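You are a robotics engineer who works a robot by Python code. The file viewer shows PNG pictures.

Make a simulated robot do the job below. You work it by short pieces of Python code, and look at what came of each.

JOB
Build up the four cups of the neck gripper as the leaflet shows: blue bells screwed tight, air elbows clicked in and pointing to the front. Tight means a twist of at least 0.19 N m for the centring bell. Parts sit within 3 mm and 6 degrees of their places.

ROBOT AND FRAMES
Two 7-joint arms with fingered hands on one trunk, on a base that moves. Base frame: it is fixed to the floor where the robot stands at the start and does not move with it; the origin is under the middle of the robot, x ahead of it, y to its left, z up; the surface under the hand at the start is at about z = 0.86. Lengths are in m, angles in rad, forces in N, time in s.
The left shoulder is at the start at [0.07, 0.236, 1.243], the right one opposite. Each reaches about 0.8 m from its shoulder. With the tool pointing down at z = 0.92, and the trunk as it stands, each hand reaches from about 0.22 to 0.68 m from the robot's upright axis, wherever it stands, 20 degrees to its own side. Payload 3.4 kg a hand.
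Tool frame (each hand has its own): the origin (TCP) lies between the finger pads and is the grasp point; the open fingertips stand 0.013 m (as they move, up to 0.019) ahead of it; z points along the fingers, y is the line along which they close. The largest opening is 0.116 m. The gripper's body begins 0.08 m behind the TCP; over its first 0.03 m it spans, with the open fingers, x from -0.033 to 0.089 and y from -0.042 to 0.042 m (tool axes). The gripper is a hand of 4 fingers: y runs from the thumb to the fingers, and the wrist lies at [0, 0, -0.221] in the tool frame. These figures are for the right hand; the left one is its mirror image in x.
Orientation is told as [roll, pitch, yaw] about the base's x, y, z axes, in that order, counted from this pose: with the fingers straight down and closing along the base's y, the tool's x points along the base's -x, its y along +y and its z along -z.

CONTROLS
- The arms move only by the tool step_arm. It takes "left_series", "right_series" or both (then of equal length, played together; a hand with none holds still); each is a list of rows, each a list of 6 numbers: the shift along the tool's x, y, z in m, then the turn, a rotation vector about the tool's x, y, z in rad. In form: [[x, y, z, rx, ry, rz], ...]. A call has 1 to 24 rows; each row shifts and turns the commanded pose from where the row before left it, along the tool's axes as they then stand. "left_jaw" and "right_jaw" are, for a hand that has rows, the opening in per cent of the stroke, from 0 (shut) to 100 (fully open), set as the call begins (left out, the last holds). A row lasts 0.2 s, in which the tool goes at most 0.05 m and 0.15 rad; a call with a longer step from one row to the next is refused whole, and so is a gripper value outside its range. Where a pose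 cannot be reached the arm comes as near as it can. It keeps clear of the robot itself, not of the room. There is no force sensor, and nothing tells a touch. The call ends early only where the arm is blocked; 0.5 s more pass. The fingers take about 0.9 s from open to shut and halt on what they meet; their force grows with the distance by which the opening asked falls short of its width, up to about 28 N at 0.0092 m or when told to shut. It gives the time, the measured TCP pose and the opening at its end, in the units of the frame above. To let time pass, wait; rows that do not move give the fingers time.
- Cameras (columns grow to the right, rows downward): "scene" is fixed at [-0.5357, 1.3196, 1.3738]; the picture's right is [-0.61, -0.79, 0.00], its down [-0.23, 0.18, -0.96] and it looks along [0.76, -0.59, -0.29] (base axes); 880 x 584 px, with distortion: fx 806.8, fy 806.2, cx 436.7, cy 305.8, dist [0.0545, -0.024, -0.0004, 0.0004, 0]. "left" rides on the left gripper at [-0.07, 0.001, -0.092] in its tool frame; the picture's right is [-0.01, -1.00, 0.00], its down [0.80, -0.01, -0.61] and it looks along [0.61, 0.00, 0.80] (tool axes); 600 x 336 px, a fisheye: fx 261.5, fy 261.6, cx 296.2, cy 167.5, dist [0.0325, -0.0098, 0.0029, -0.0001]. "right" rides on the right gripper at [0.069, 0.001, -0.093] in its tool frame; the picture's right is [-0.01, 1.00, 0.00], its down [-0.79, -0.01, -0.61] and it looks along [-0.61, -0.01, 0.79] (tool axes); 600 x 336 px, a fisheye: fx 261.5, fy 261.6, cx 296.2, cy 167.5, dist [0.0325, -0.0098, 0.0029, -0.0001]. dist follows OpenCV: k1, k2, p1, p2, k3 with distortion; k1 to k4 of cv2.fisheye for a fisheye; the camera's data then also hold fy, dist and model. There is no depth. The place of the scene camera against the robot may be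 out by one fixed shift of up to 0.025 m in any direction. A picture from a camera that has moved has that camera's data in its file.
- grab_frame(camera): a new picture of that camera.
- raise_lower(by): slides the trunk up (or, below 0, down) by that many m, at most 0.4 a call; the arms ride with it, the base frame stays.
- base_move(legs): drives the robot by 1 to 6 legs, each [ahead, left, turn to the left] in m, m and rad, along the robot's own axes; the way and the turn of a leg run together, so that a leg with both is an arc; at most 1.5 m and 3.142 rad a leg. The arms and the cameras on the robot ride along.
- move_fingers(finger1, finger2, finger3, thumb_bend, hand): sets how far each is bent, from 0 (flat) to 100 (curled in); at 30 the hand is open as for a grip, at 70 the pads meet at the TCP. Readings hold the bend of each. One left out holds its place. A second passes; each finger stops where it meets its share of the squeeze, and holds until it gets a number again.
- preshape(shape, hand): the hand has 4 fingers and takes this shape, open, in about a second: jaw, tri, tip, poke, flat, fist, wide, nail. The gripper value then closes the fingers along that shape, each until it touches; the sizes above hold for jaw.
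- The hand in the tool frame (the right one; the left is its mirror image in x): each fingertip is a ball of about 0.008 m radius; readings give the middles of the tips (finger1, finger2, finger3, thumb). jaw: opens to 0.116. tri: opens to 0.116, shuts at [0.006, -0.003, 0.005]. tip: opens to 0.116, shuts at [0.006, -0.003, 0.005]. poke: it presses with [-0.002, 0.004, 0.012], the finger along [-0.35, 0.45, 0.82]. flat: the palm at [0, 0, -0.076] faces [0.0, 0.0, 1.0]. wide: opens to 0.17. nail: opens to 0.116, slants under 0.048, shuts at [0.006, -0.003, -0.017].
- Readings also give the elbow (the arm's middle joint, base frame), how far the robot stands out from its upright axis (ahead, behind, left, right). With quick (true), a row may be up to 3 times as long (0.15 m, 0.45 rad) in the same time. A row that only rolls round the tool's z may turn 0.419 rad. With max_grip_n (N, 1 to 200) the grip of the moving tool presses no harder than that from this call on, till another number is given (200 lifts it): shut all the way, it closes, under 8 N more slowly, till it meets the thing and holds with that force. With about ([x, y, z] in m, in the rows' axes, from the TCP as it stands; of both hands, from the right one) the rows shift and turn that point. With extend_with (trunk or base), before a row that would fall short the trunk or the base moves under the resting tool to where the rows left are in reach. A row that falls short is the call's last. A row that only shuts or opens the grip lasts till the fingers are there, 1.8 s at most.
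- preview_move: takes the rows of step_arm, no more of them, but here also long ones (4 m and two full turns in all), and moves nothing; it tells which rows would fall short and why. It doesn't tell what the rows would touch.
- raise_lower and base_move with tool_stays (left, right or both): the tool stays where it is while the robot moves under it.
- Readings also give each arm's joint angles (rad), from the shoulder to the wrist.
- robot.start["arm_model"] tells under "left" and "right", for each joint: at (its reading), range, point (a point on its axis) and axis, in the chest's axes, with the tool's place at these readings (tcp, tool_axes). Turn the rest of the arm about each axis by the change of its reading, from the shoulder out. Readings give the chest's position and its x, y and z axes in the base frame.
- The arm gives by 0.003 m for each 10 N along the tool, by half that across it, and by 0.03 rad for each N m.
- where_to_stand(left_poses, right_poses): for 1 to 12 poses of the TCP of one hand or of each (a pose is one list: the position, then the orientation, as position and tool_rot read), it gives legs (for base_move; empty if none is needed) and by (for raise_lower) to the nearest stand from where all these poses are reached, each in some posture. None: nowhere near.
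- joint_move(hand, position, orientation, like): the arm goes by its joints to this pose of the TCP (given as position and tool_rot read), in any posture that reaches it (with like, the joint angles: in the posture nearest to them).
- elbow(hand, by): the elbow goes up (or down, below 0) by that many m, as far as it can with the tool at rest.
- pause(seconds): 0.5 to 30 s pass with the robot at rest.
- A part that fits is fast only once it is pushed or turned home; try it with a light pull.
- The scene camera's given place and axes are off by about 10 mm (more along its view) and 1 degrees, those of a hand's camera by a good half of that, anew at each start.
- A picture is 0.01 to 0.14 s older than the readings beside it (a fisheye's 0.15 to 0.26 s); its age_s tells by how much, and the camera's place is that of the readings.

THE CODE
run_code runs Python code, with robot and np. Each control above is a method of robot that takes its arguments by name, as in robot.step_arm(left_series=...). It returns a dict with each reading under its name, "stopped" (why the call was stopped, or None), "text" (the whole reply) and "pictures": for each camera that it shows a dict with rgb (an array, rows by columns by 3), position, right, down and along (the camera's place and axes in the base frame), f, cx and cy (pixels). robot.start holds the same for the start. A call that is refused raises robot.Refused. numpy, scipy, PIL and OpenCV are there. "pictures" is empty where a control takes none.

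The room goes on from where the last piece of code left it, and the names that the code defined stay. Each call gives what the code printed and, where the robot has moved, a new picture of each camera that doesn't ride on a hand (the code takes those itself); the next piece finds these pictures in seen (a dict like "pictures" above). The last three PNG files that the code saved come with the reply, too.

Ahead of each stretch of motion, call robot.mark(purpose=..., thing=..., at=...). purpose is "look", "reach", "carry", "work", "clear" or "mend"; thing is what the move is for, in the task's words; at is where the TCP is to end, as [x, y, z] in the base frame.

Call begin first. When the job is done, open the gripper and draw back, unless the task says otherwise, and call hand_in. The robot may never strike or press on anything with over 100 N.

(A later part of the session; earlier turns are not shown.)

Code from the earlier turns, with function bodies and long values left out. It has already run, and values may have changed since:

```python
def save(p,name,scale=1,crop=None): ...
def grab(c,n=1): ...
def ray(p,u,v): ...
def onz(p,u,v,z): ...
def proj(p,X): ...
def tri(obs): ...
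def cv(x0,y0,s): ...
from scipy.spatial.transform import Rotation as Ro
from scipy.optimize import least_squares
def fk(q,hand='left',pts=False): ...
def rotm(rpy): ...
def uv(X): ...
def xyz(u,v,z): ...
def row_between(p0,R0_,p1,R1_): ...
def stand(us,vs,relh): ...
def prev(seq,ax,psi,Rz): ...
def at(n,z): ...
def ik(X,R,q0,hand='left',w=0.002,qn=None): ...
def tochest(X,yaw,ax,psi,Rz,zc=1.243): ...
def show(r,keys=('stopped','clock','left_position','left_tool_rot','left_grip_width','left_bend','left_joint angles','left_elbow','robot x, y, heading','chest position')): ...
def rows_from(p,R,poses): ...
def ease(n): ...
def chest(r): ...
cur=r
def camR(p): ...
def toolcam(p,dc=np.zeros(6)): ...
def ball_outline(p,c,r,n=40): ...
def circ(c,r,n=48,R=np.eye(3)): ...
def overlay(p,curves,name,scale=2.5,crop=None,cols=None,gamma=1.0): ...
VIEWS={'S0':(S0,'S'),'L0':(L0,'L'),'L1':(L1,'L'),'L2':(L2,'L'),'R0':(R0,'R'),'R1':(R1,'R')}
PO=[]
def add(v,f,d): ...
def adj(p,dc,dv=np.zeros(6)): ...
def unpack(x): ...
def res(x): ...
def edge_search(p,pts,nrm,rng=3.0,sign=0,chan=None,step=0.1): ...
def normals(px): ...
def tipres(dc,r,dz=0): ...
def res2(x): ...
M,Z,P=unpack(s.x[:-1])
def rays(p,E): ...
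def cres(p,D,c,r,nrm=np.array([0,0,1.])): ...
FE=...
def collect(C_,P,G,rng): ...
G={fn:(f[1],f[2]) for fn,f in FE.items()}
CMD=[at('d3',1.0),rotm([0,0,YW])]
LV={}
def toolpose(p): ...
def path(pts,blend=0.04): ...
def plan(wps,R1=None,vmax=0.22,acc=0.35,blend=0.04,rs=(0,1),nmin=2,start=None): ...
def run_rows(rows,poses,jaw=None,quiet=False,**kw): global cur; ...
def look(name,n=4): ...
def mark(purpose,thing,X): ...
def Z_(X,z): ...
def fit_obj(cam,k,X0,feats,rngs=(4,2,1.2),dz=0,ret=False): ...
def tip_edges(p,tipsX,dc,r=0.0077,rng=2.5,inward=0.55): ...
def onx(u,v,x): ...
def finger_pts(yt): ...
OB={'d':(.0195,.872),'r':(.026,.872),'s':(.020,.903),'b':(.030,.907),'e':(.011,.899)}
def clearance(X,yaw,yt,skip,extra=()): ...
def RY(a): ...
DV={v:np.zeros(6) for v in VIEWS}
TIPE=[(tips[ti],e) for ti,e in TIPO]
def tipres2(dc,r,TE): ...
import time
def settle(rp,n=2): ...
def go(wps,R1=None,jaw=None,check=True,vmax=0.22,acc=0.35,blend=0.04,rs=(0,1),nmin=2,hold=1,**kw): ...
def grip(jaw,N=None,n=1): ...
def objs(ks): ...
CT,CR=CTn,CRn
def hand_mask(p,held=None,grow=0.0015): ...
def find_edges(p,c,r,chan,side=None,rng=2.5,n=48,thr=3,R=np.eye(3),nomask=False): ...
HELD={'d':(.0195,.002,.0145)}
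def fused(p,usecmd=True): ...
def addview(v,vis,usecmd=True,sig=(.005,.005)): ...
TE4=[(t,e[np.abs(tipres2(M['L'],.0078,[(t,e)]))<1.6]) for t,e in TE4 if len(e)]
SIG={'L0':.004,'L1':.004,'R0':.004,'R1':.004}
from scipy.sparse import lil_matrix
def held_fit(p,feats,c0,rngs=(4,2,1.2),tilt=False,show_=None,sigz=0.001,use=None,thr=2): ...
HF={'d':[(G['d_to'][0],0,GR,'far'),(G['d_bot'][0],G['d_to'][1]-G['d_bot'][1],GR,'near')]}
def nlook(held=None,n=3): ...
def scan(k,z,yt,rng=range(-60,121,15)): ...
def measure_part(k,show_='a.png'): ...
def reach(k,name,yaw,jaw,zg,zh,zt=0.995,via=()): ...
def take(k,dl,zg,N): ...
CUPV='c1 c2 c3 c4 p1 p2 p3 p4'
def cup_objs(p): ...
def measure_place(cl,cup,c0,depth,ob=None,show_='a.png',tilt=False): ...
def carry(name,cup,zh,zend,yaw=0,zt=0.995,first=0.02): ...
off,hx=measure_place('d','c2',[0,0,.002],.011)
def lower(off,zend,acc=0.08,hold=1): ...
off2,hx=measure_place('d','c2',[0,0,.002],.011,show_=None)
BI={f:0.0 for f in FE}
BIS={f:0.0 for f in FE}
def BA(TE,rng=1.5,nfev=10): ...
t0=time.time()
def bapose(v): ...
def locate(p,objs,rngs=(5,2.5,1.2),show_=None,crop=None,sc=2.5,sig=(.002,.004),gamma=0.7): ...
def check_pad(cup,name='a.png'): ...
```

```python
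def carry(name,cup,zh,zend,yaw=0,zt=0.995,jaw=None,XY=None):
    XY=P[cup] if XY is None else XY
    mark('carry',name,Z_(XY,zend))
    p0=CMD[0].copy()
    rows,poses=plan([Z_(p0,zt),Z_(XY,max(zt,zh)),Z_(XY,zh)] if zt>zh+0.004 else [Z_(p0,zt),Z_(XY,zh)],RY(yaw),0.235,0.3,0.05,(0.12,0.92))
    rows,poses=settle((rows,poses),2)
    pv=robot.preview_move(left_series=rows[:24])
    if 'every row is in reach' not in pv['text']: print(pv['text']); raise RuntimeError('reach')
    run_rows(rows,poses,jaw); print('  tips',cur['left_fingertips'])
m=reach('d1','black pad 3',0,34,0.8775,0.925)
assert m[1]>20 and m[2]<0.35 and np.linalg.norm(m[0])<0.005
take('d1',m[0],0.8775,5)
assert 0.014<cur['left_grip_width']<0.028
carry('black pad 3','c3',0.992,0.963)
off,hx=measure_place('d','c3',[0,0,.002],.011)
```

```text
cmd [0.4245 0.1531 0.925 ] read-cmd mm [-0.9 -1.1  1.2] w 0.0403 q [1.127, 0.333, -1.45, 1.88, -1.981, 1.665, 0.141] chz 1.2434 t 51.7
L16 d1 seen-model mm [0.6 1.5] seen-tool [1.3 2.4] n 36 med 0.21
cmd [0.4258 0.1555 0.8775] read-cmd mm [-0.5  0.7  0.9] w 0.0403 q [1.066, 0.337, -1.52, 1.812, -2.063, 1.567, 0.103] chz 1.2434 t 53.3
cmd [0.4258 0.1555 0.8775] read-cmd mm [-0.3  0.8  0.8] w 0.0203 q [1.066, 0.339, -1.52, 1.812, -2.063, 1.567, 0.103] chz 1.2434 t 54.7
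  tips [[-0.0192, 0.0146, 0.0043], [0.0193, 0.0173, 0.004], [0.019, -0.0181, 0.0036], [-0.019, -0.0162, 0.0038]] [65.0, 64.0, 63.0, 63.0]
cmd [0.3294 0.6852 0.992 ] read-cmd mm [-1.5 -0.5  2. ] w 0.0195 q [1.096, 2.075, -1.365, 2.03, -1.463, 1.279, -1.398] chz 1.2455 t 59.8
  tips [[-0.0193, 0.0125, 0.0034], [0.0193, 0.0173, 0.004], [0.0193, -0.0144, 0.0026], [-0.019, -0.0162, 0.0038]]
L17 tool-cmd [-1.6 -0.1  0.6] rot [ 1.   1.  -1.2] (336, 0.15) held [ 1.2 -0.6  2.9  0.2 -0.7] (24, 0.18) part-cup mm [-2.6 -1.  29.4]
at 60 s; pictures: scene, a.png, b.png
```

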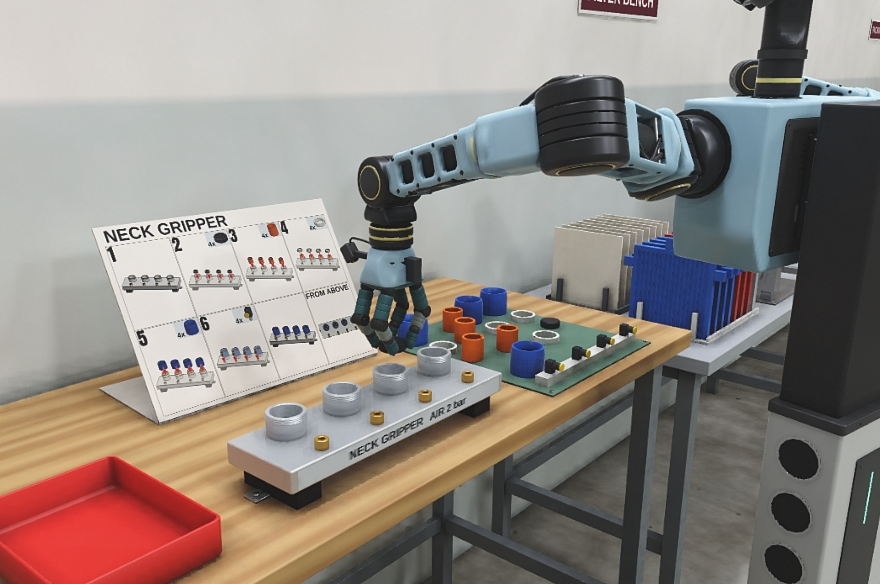

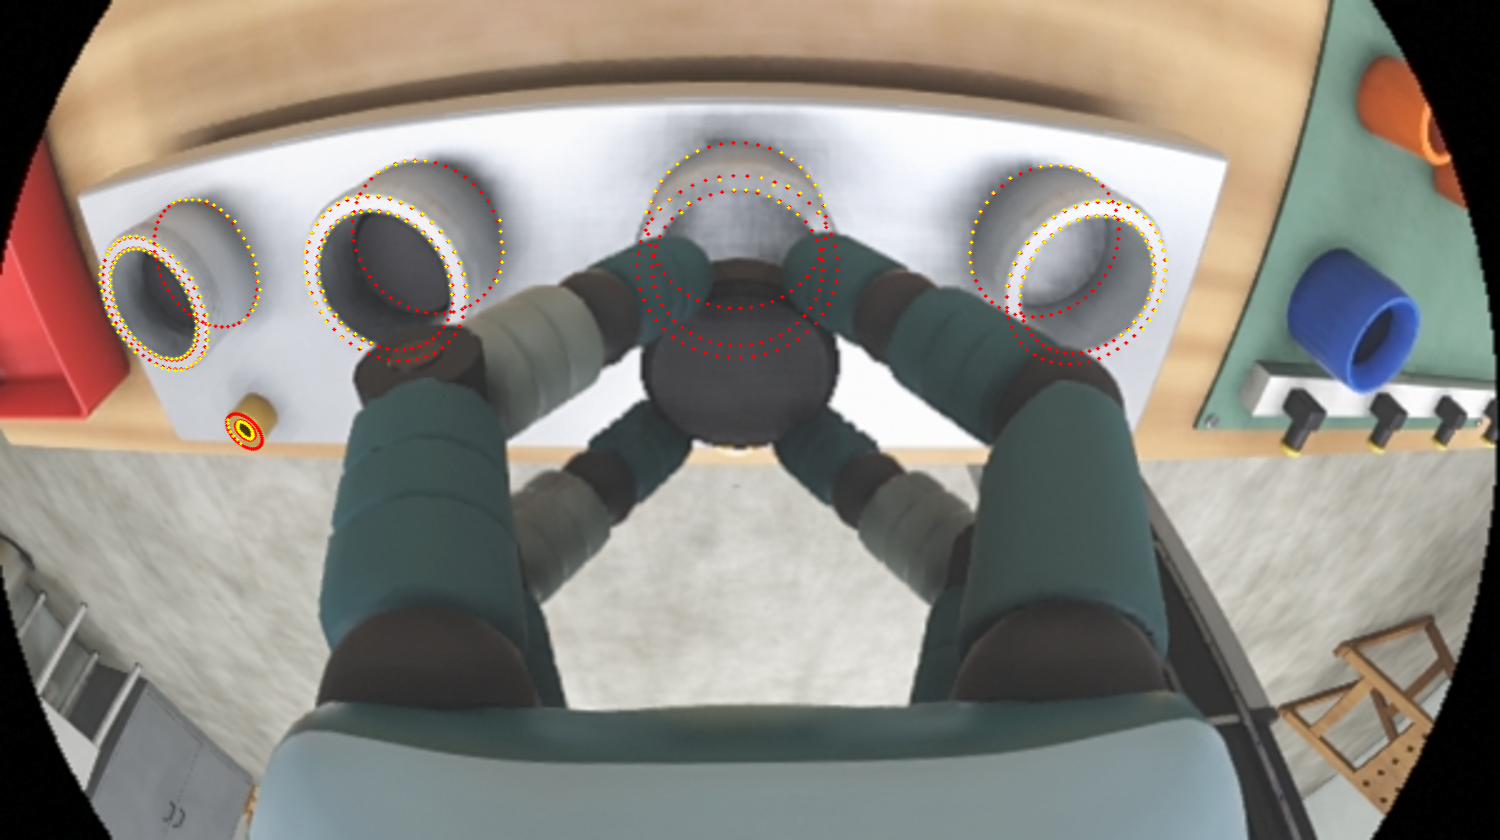

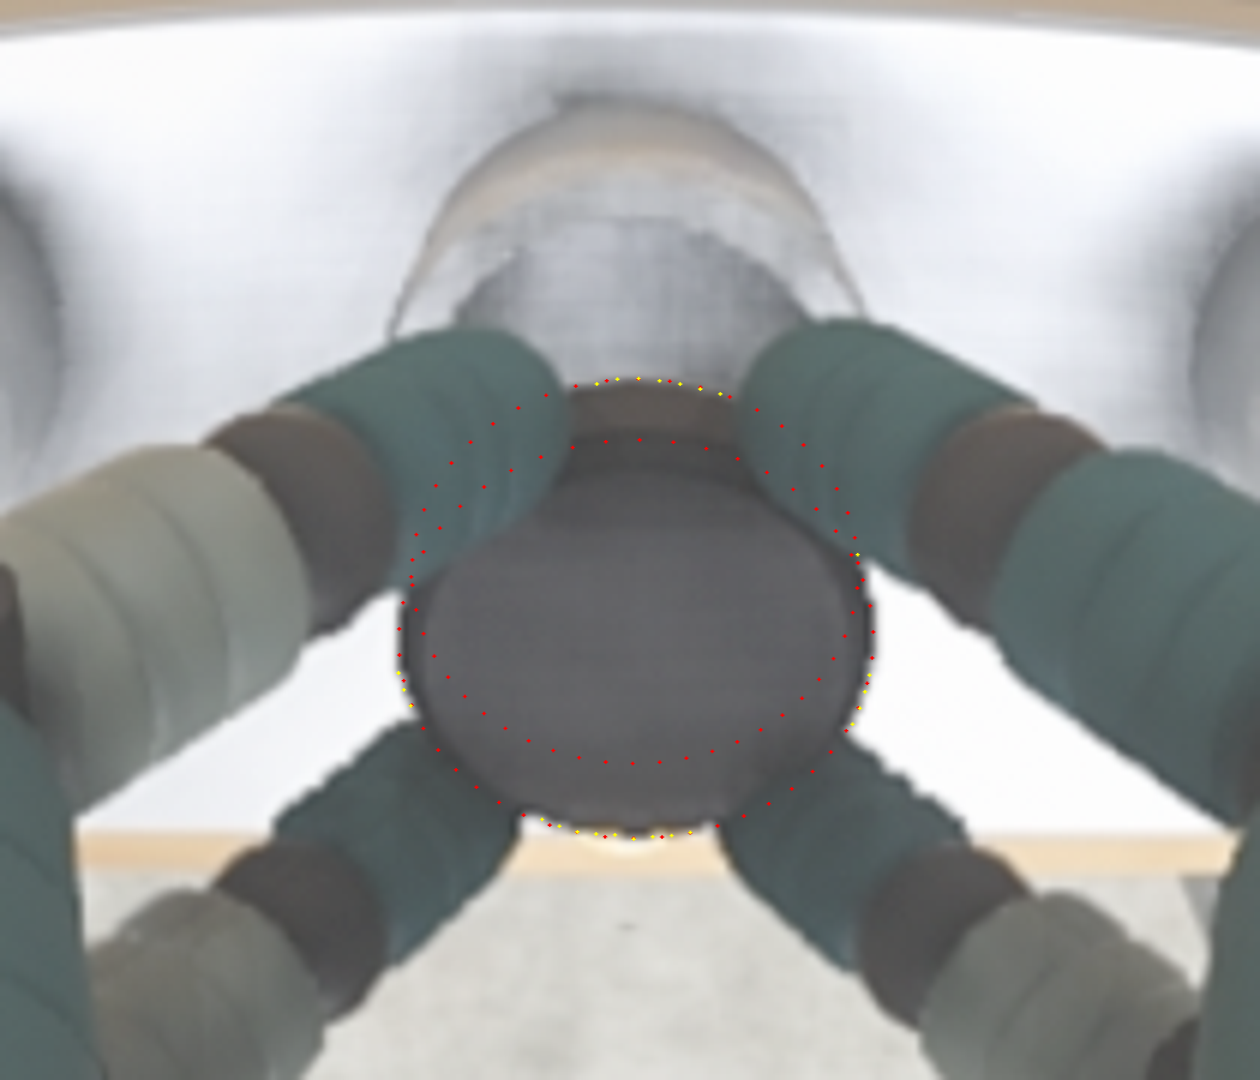

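```python
def drop_pad(name,cup,off):
    lower(off,0.9632,hold=2)
    off2,hx=measure_place('d',cup,[0,0,.002],.011,show_=None)
    if np.linalg.norm(off2[:2])<0.0011:
        mark('clear',name,CMD[0]+[0,0,0.04]); grip(34); check_pad(cup); return True
    return False
_hf=held_fit
def held_fit(p,feats,c0,**k):
    k.setdefault('sigz',0.0004); return _hf(p,feats,c0,**k)
drop_pad('black pad 3','c3',np.array([-0.0025,-0.0009,0]))
```

```text
cmd [0.3319 0.6861 0.9632] read-cmd mm [-0.5 -0.3  0.5] w 0.0194 q [1.087, 2.032, -1.438, 2.005, -1.504, 1.208, -1.382] chz 1.2435 t 61.6
L18 tool-cmd [-0.6 -1.5  0.4] rot [ 1.2  0.5 -1. ] (307, 0.19) held [ 0.9 -0.6  2.1  0.  -0.4] (23, 0.2) part-cup mm [ 1.2 -1.4  1.2]
at 62 s; pictures: scene, b.png
```

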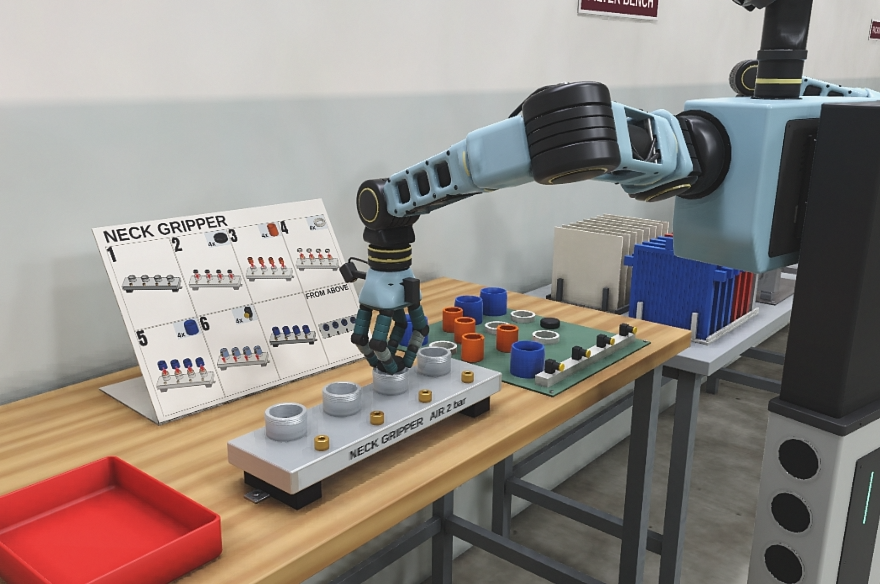

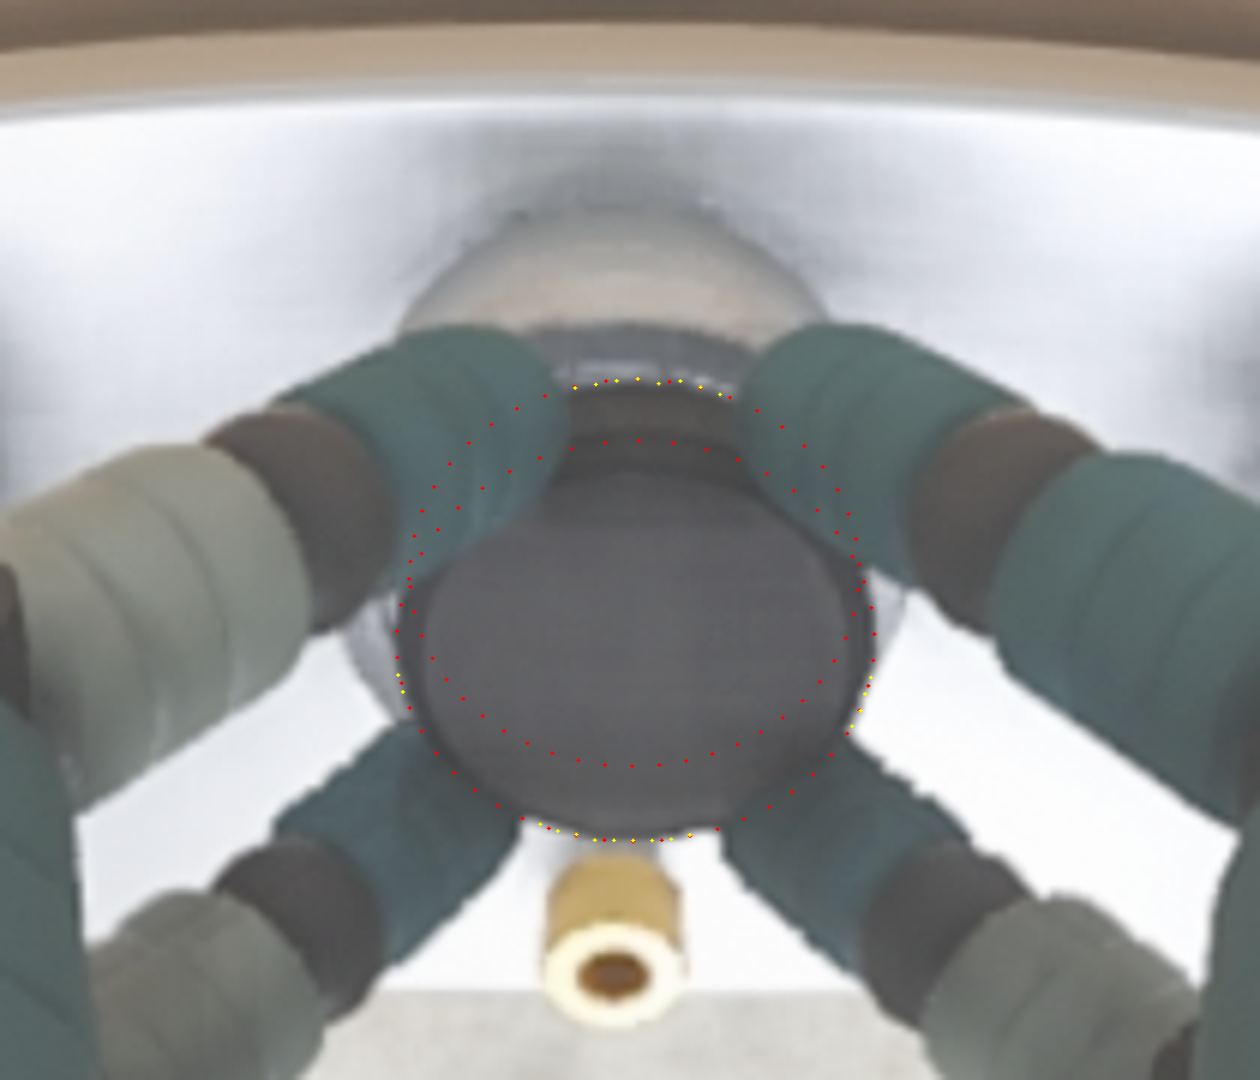

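```python
go([CMD[0]+[-0.0012,0.0014,0.0003]],nmin=1,hold=1)
off2,hx=measure_place('d','c3',[0,0,.002],.011,show_=None)
if np.linalg.norm(off2[:2])<0.0011:
    mark('clear','black pad 3',CMD[0]+[0,0,0.04]); grip(34); check_pad('c3')
```

```text
cmd [0.3307 0.6875 0.9635] read-cmd mm [-0.9 -1.1  1.3] w 0.0194 q [1.087, 2.035, -1.44, 2.005, -1.503, 1.206, -1.389] chz 1.2435 t 62.3
L19 tool-cmd [-0.1 -1.8 -0.4] rot [ 1.  -0.3 -1.1] (315, 0.21) held [ 0.6 -0.6  1.8 -0.1 -0. ] (23, 0.17) part-cup mm [ 0.8 -0.2  1. ]
cmd [0.3307 0.6875 0.9635] read-cmd mm [-0.8 -0.8  1.3] w 0.0406 q [1.087, 2.035, -1.44, 2.004, -1.503, 1.206, -1.389] chz 1.2435 t 63.6
  tips [[-0.0188, 0.0269, 0.0045], [0.0187, 0.0285, 0.0036], [0.0189, -0.0266, 0.0046], [-0.0189, -0.0283, 0.0037]] [57.0, 56.0, 57.0, 56.0]
L20 tool-cmd [-0.7 -1.4  0.1] (342, 0.2)
at 64 s; pictures: scene, b.png, a.png
```

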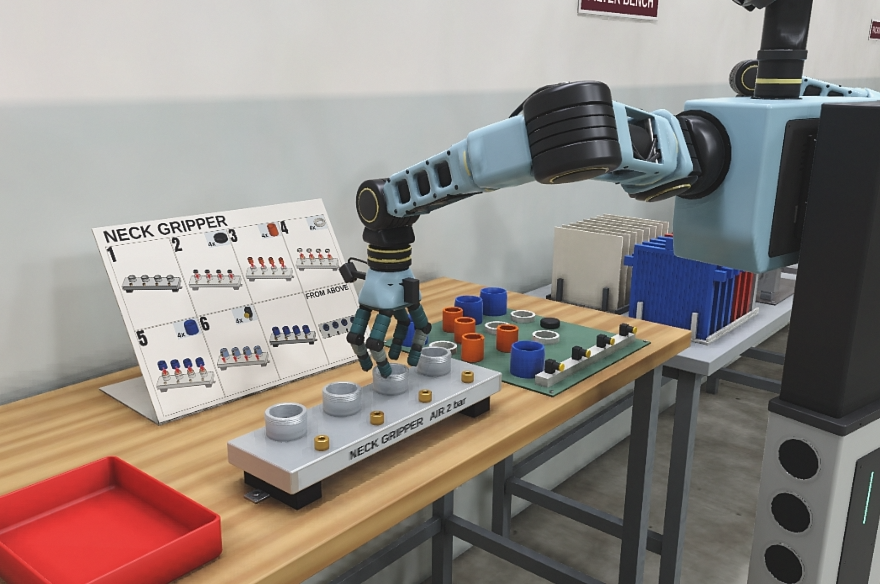

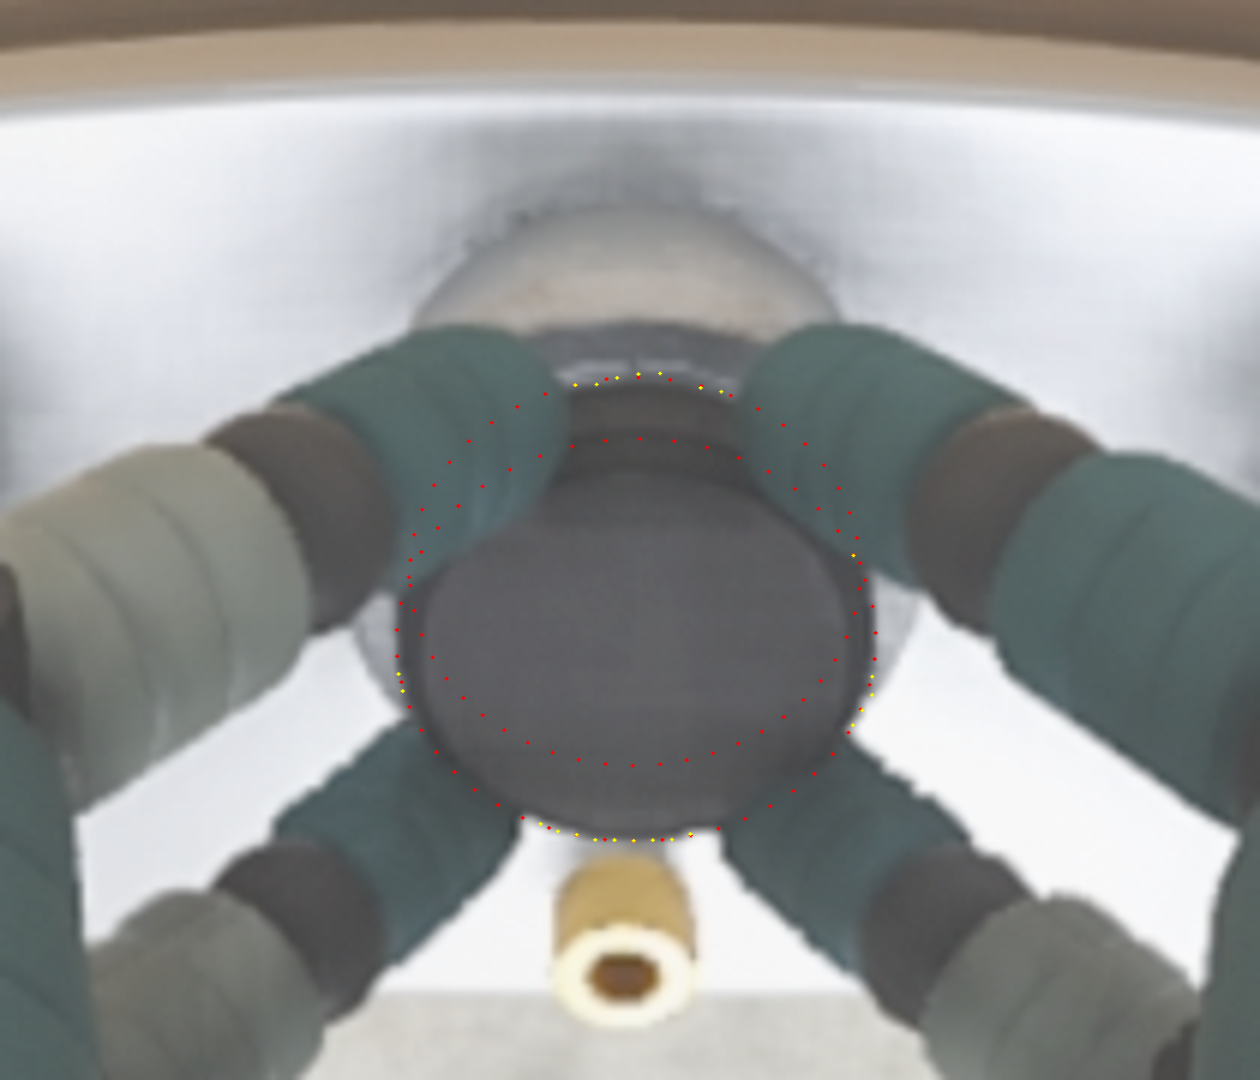

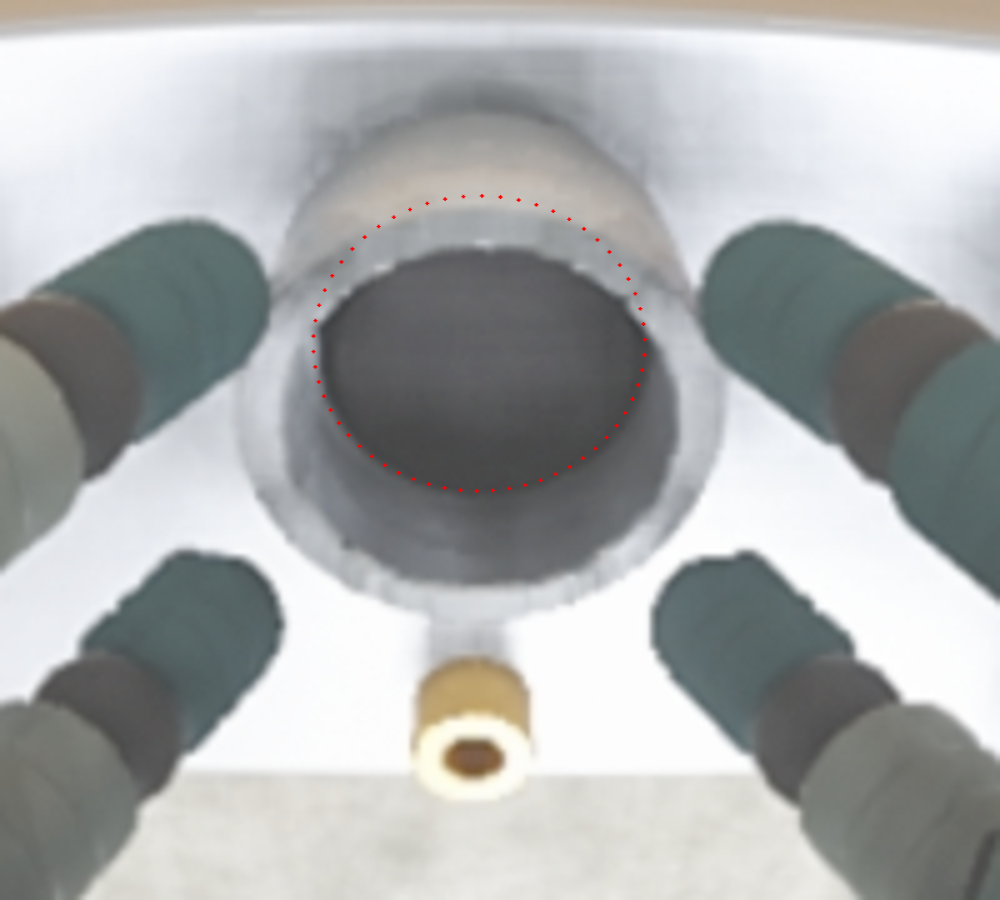

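```python
BIAS=np.array([-0.0006,-0.0013,0])
LAST={}
def measure_place(cl,cup,c0,depth,ob=None,show_='a.png',tilt=False,**hk):
    p=nlook(HELD[cl]); q=fused(p)
    tp,R,cam,info=locate(q,ob or cup_objs(p),rngs=(5,2.5,1.5),show_=show_,sig=(.0012,.003),gamma=0.8)
    hx,i2=held_fit(p,HF[cl],c0,show_='b.png',tilt=tilt,**hk)
    n_=Ro.from_rotvec([hx[3],hx[4],0]).as_matrix()[:,2]
    part=tp+R@(hx[:3]+n_*depth); off=part-P[cup]; LAST.update(err=tp-CMD[0],tp=tp,R=R,cam=cam,p=p,hx=hx)
    print(p['name'],'tool-cmd',((tp-CMD[0])*1e3).round(1),'rot',(Ro.from_matrix(R@CMD[1].T).as_rotvec()*1e3).round(1),info,'held',(hx*1e3).round(1),i2,'part-cup mm',(off*1e3).round(1))
    return off,hx
def blend(off,w=0.6): return off+w*(BIAS-LAST['err'])
m=reach('d4','black pad 4',0,34,0.8775,0.925)
assert m[1]>20 and m[2]<0.35 and np.linalg.norm(m[0])<0.005
take('d4',m[0]*0.7,0.8775,5)
assert 0.014<cur['left_grip_width']<0.028
carry('black pad 4','c4',0.985,0.963,zt=1.0,XY=P['c4']-BIAS)
off,hx=measure_place('d','c4',[0,0,.002],.011)
assert np.linalg.norm(off[:2])<0.004
print(drop_pad('black pad 4','c4',blend(off)))
```

```text
cmd [0.5181 0.1695 0.925 ] read-cmd mm [-0.4  1.1  0.9] w 0.041 q [1.19, 0.297, -1.403, 1.543, -1.937, 1.607, -0.152] chz 1.2425 t 68.1
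L21 d4 seen-model mm [-0.8  1.6] seen-tool [-0.4  1.4] n 36 med 0.19
cmd [0.5179 0.1705 0.8775] read-cmd mm [0.3 0.1 0. ] w 0.041 q [1.126, 0.283, -1.457, 1.477, -1.995, 1.515, -0.178] chz 1.2425 t 69.7
cmd [0.5179 0.1705 0.8775] read-cmd mm [ 0.5  0.1 -0.1] w 0.0223 q [1.126, 0.283, -1.457, 1.477, -1.995, 1.513, -0.178] chz 1.2425 t 71.1
  tips [[-0.0188, 0.0155, 0.0044], [0.0193, 0.0176, 0.0038], [0.0189, -0.0172, 0.0046], [-0.0189, -0.0176, 0.0037]] [65.0, 64.0, 64.0, 62.0]
cmd [0.35   0.5942 0.985 ] read-cmd mm [-0.8  0.1 -0.5] w 0.0195 q [1.07, 1.977, -1.311, 2.258, -1.552, 1.29, -1.056] chz 1.2438 t 76.3
  tips [[-0.0186, 0.014, 0.0044], [0.0193, 0.0176, 0.0038], [0.0198, -0.0152, 0.0052], [-0.0184, -0.0171, 0.0038]]
L22 tool-cmd [-0.6  0.5 -0.3] rot [ 3.  -0.2 -1. ] (309, 0.17) held [ 0.6  0.   2.3  0.1 -0.5] (25, 0.2) part-cup mm [-0.6  1.7 22.1]
cmd [0.3506 0.5936 0.9632] read-cmd mm [-1.  -1.3 -0.6] w 0.0198 q [1.035, 1.95, -1.353, 2.248, -1.6, 1.23, -1.035] chz 1.2438 t 77.9
L23 tool-cmd [-0.7 -1.3 -0.1] rot [2.4 1.3 0.2] (287, 0.19) held [ 0.5 -0.1  1.8  0.2 -0.2] (24, 0.26) part-cup mm [-0.  -0.8  1. ]
cmd [0.3506 0.5936 0.9632] read-cmd mm [-1.  -1.4 -0.8] w 0.0379 q [1.035, 1.95, -1.353, 2.248, -1.6, 1.23, -1.035] chz 1.2438 t 79.2
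  tips [[-0.0194, 0.0262, 0.0046], [0.0192, 0.0273, 0.0045], [0.019, -0.0268, 0.0051], [-0.0186, -0.0284, 0.005]] [57.0, 56.0, 57.0, 57.0]
L24 tool-cmd [-0.7 -1.5 -0.3] (336, 0.2)
True
at 79 s; pictures: scene, b.png, a.png
```

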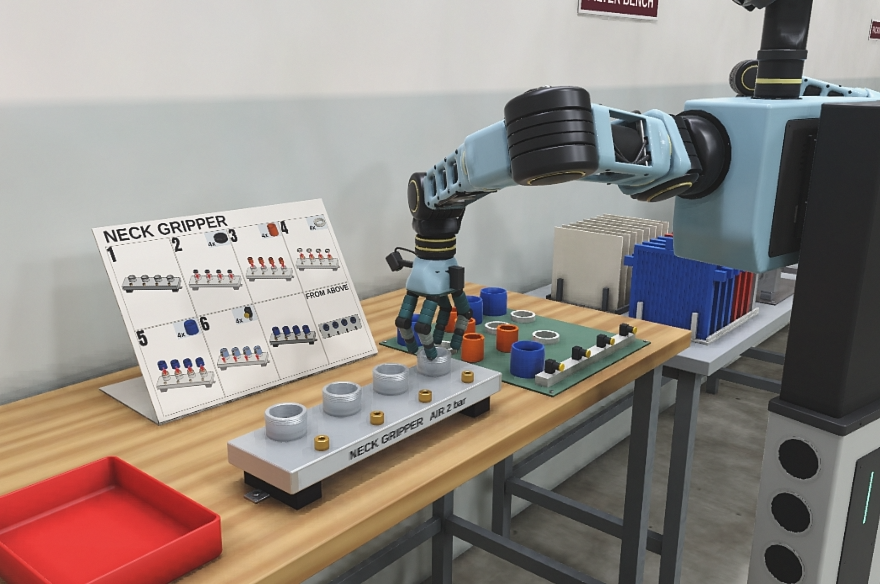

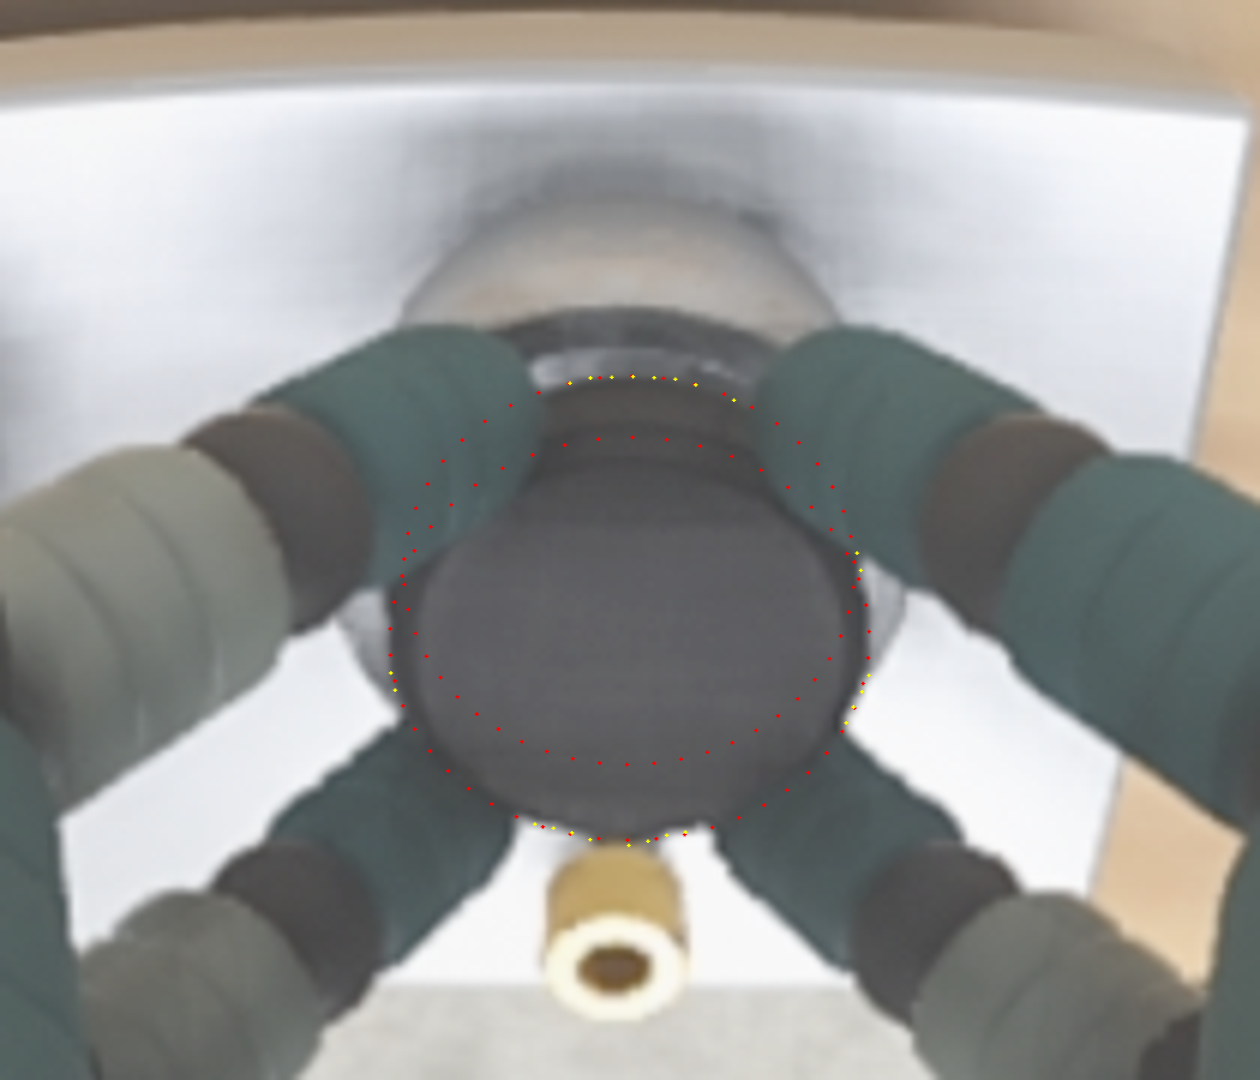

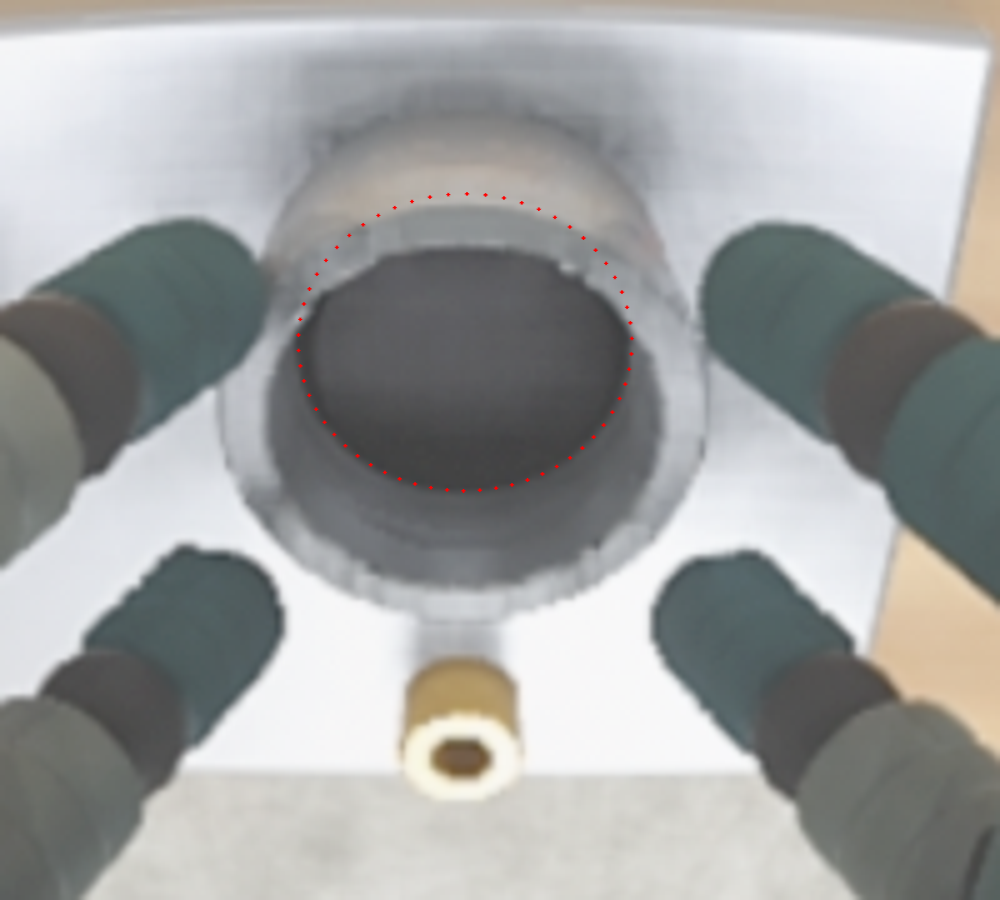

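```python
OB.update({'d':(.0195,.877),'r':(.026,.876),'s':(.020,.905),'b':(.030,.911),'e':(.011,.902)})
for k in ['s1','s2','s3','s4']: scan(k,.9015,.029,range(-45,46,15))
m=reach('s2','orange sleeve 1',0,35,0.9015,0.945)
```

```text
s1 [(-45, 14), (-30, 14), (-15, 19), (0, 16), (15, 13), (30, 16), (45, 23)]
s2 [(-45, 11), (-30, 12), (-15, 16), (0, 16), (15, 13), (30, 15), (45, 12)]
s3 [(-45, 15), (-30, 14), (-15, 15), (0, 12), (15, 5), (30, 2), (45, 4)]
s4 [(-45, -6), (-30, -9), (-15, -9), (0, -8), (15, -8), (30, -9), (45, -9)]
cmd [0.4687 0.4136 0.945 ] read-cmd mm [-1.3 -1.9  0.8] w 0.0388 q [1.051, 1.148, -1.244, 2.07, -1.827, 1.536, -0.468] chz 1.2466 t 81.6
L25 s2 seen-model mm [1.4 0.8] seen-tool [2.2 2.3] n 96 med 0.2
at 82 s; pictures: scene, a.png
```

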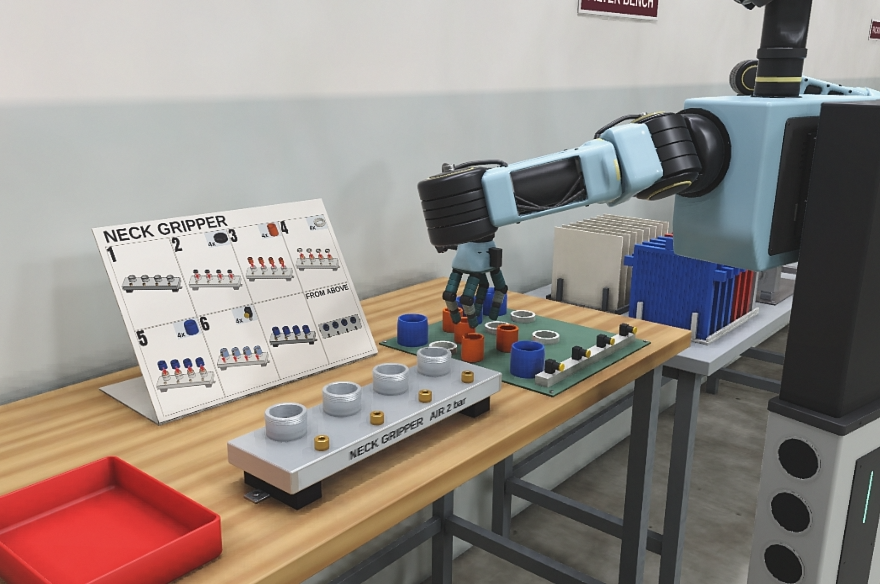

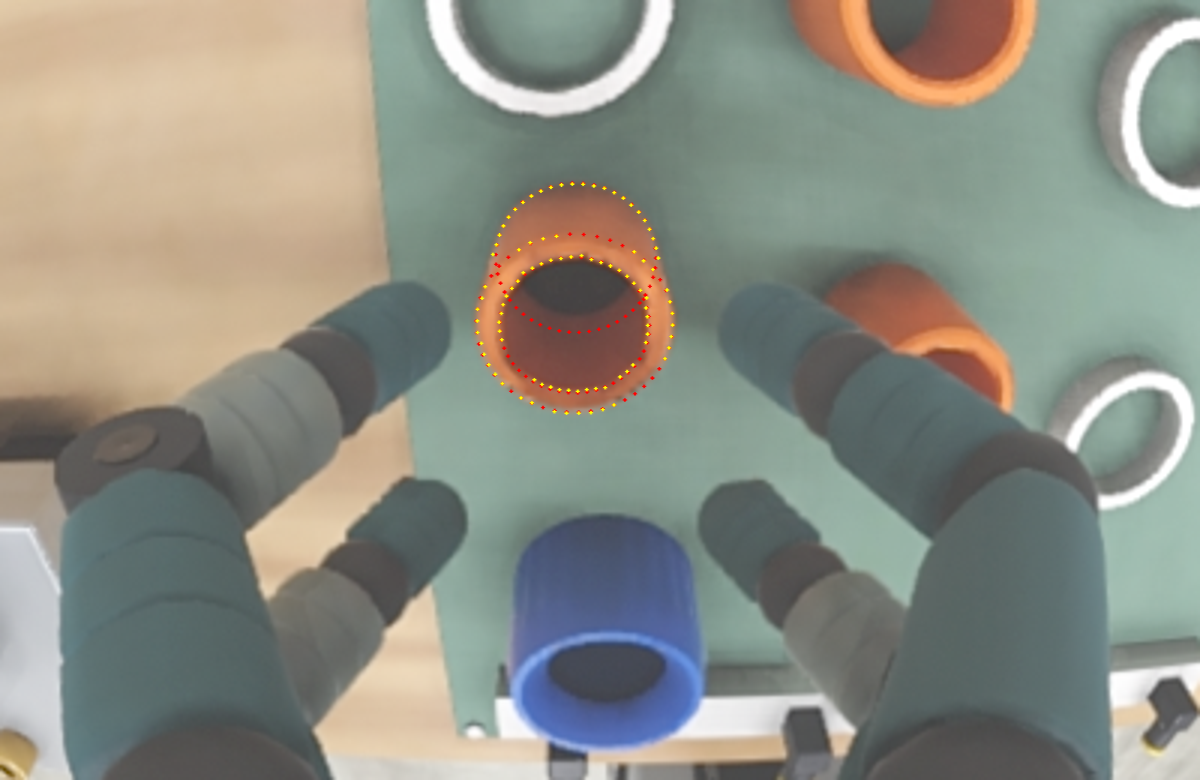

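```python
HELD['s']=(.0198,-.0035,.0365)
HF['s']=[(G['s_to'][0],0,np.array([-.5,.25,.25]),'far'),(G['s_ti'][0],0,np.array([.5,.5,0]),None),(G['s_bot'][0],G['s_to'][1]-G['s_bot'][1],np.array([-.3,.15,.4]),'near')]
take('s2',m[0]*0.85,0.9015,6)
assert 0.014<cur['left_grip_width']<0.030
carry('orange sleeve 1','c1',0.997,0.968,zt=1.012,XY=P['c1']-BIAS)
off,hx=measure_place('s','c1',[0,0,-.0033],.040,tilt=True,sigz=0.0008)
save(grab('scene',4),'s.png',10,(240,340,340,445))
```

```text
cmd [0.4705 0.4156 0.9015] read-cmd mm [ 0.6 -1.   0.5] w 0.0388 q [0.977, 1.119, -1.292, 2.004, -1.909, 1.442, -0.489] chz 1.2466 t 83.2
cmd [0.4705 0.4156 0.9015] read-cmd mm [ 0.5 -0.9  0.3] w 0.0155 q [0.977, 1.119, -1.292, 2.004, -1.911, 1.442, -0.489] chz 1.2466 t 84.6
  tips [[-0.0193, 0.0178, 0.0048], [0.0184, 0.018, 0.0043], [0.0192, -0.0167, 0.0048], [-0.0187, -0.0153, 0.005]] [64.0, 63.0, 64.0, 66.0]
cmd [0.2899 0.8713 0.997 ] read-cmd mm [-0.6  0.4  0.1] w 0.0145 q [1.114, 1.904, -1.414, 1.229, -1.333, 1.36, -2.051] chz 1.2439 t 88.5
  tips [[-0.0195, 0.0156, 0.0036], [0.0184, 0.018, 0.0043], [0.019, -0.0167, 0.0041], [-0.0193, -0.015, 0.0046]]
L26 tool-cmd [-1.  -1.1  2.9] rot [-5.7  0.5 -1. ] (412, 0.13) held [ 0.8  0.7 -3.6 -7.3 -5.9] (62, 0.13) part-cup mm [-1.1  0.9 14.2]
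at 89 s; pictures: scene, a.png, b.png, s.png
```

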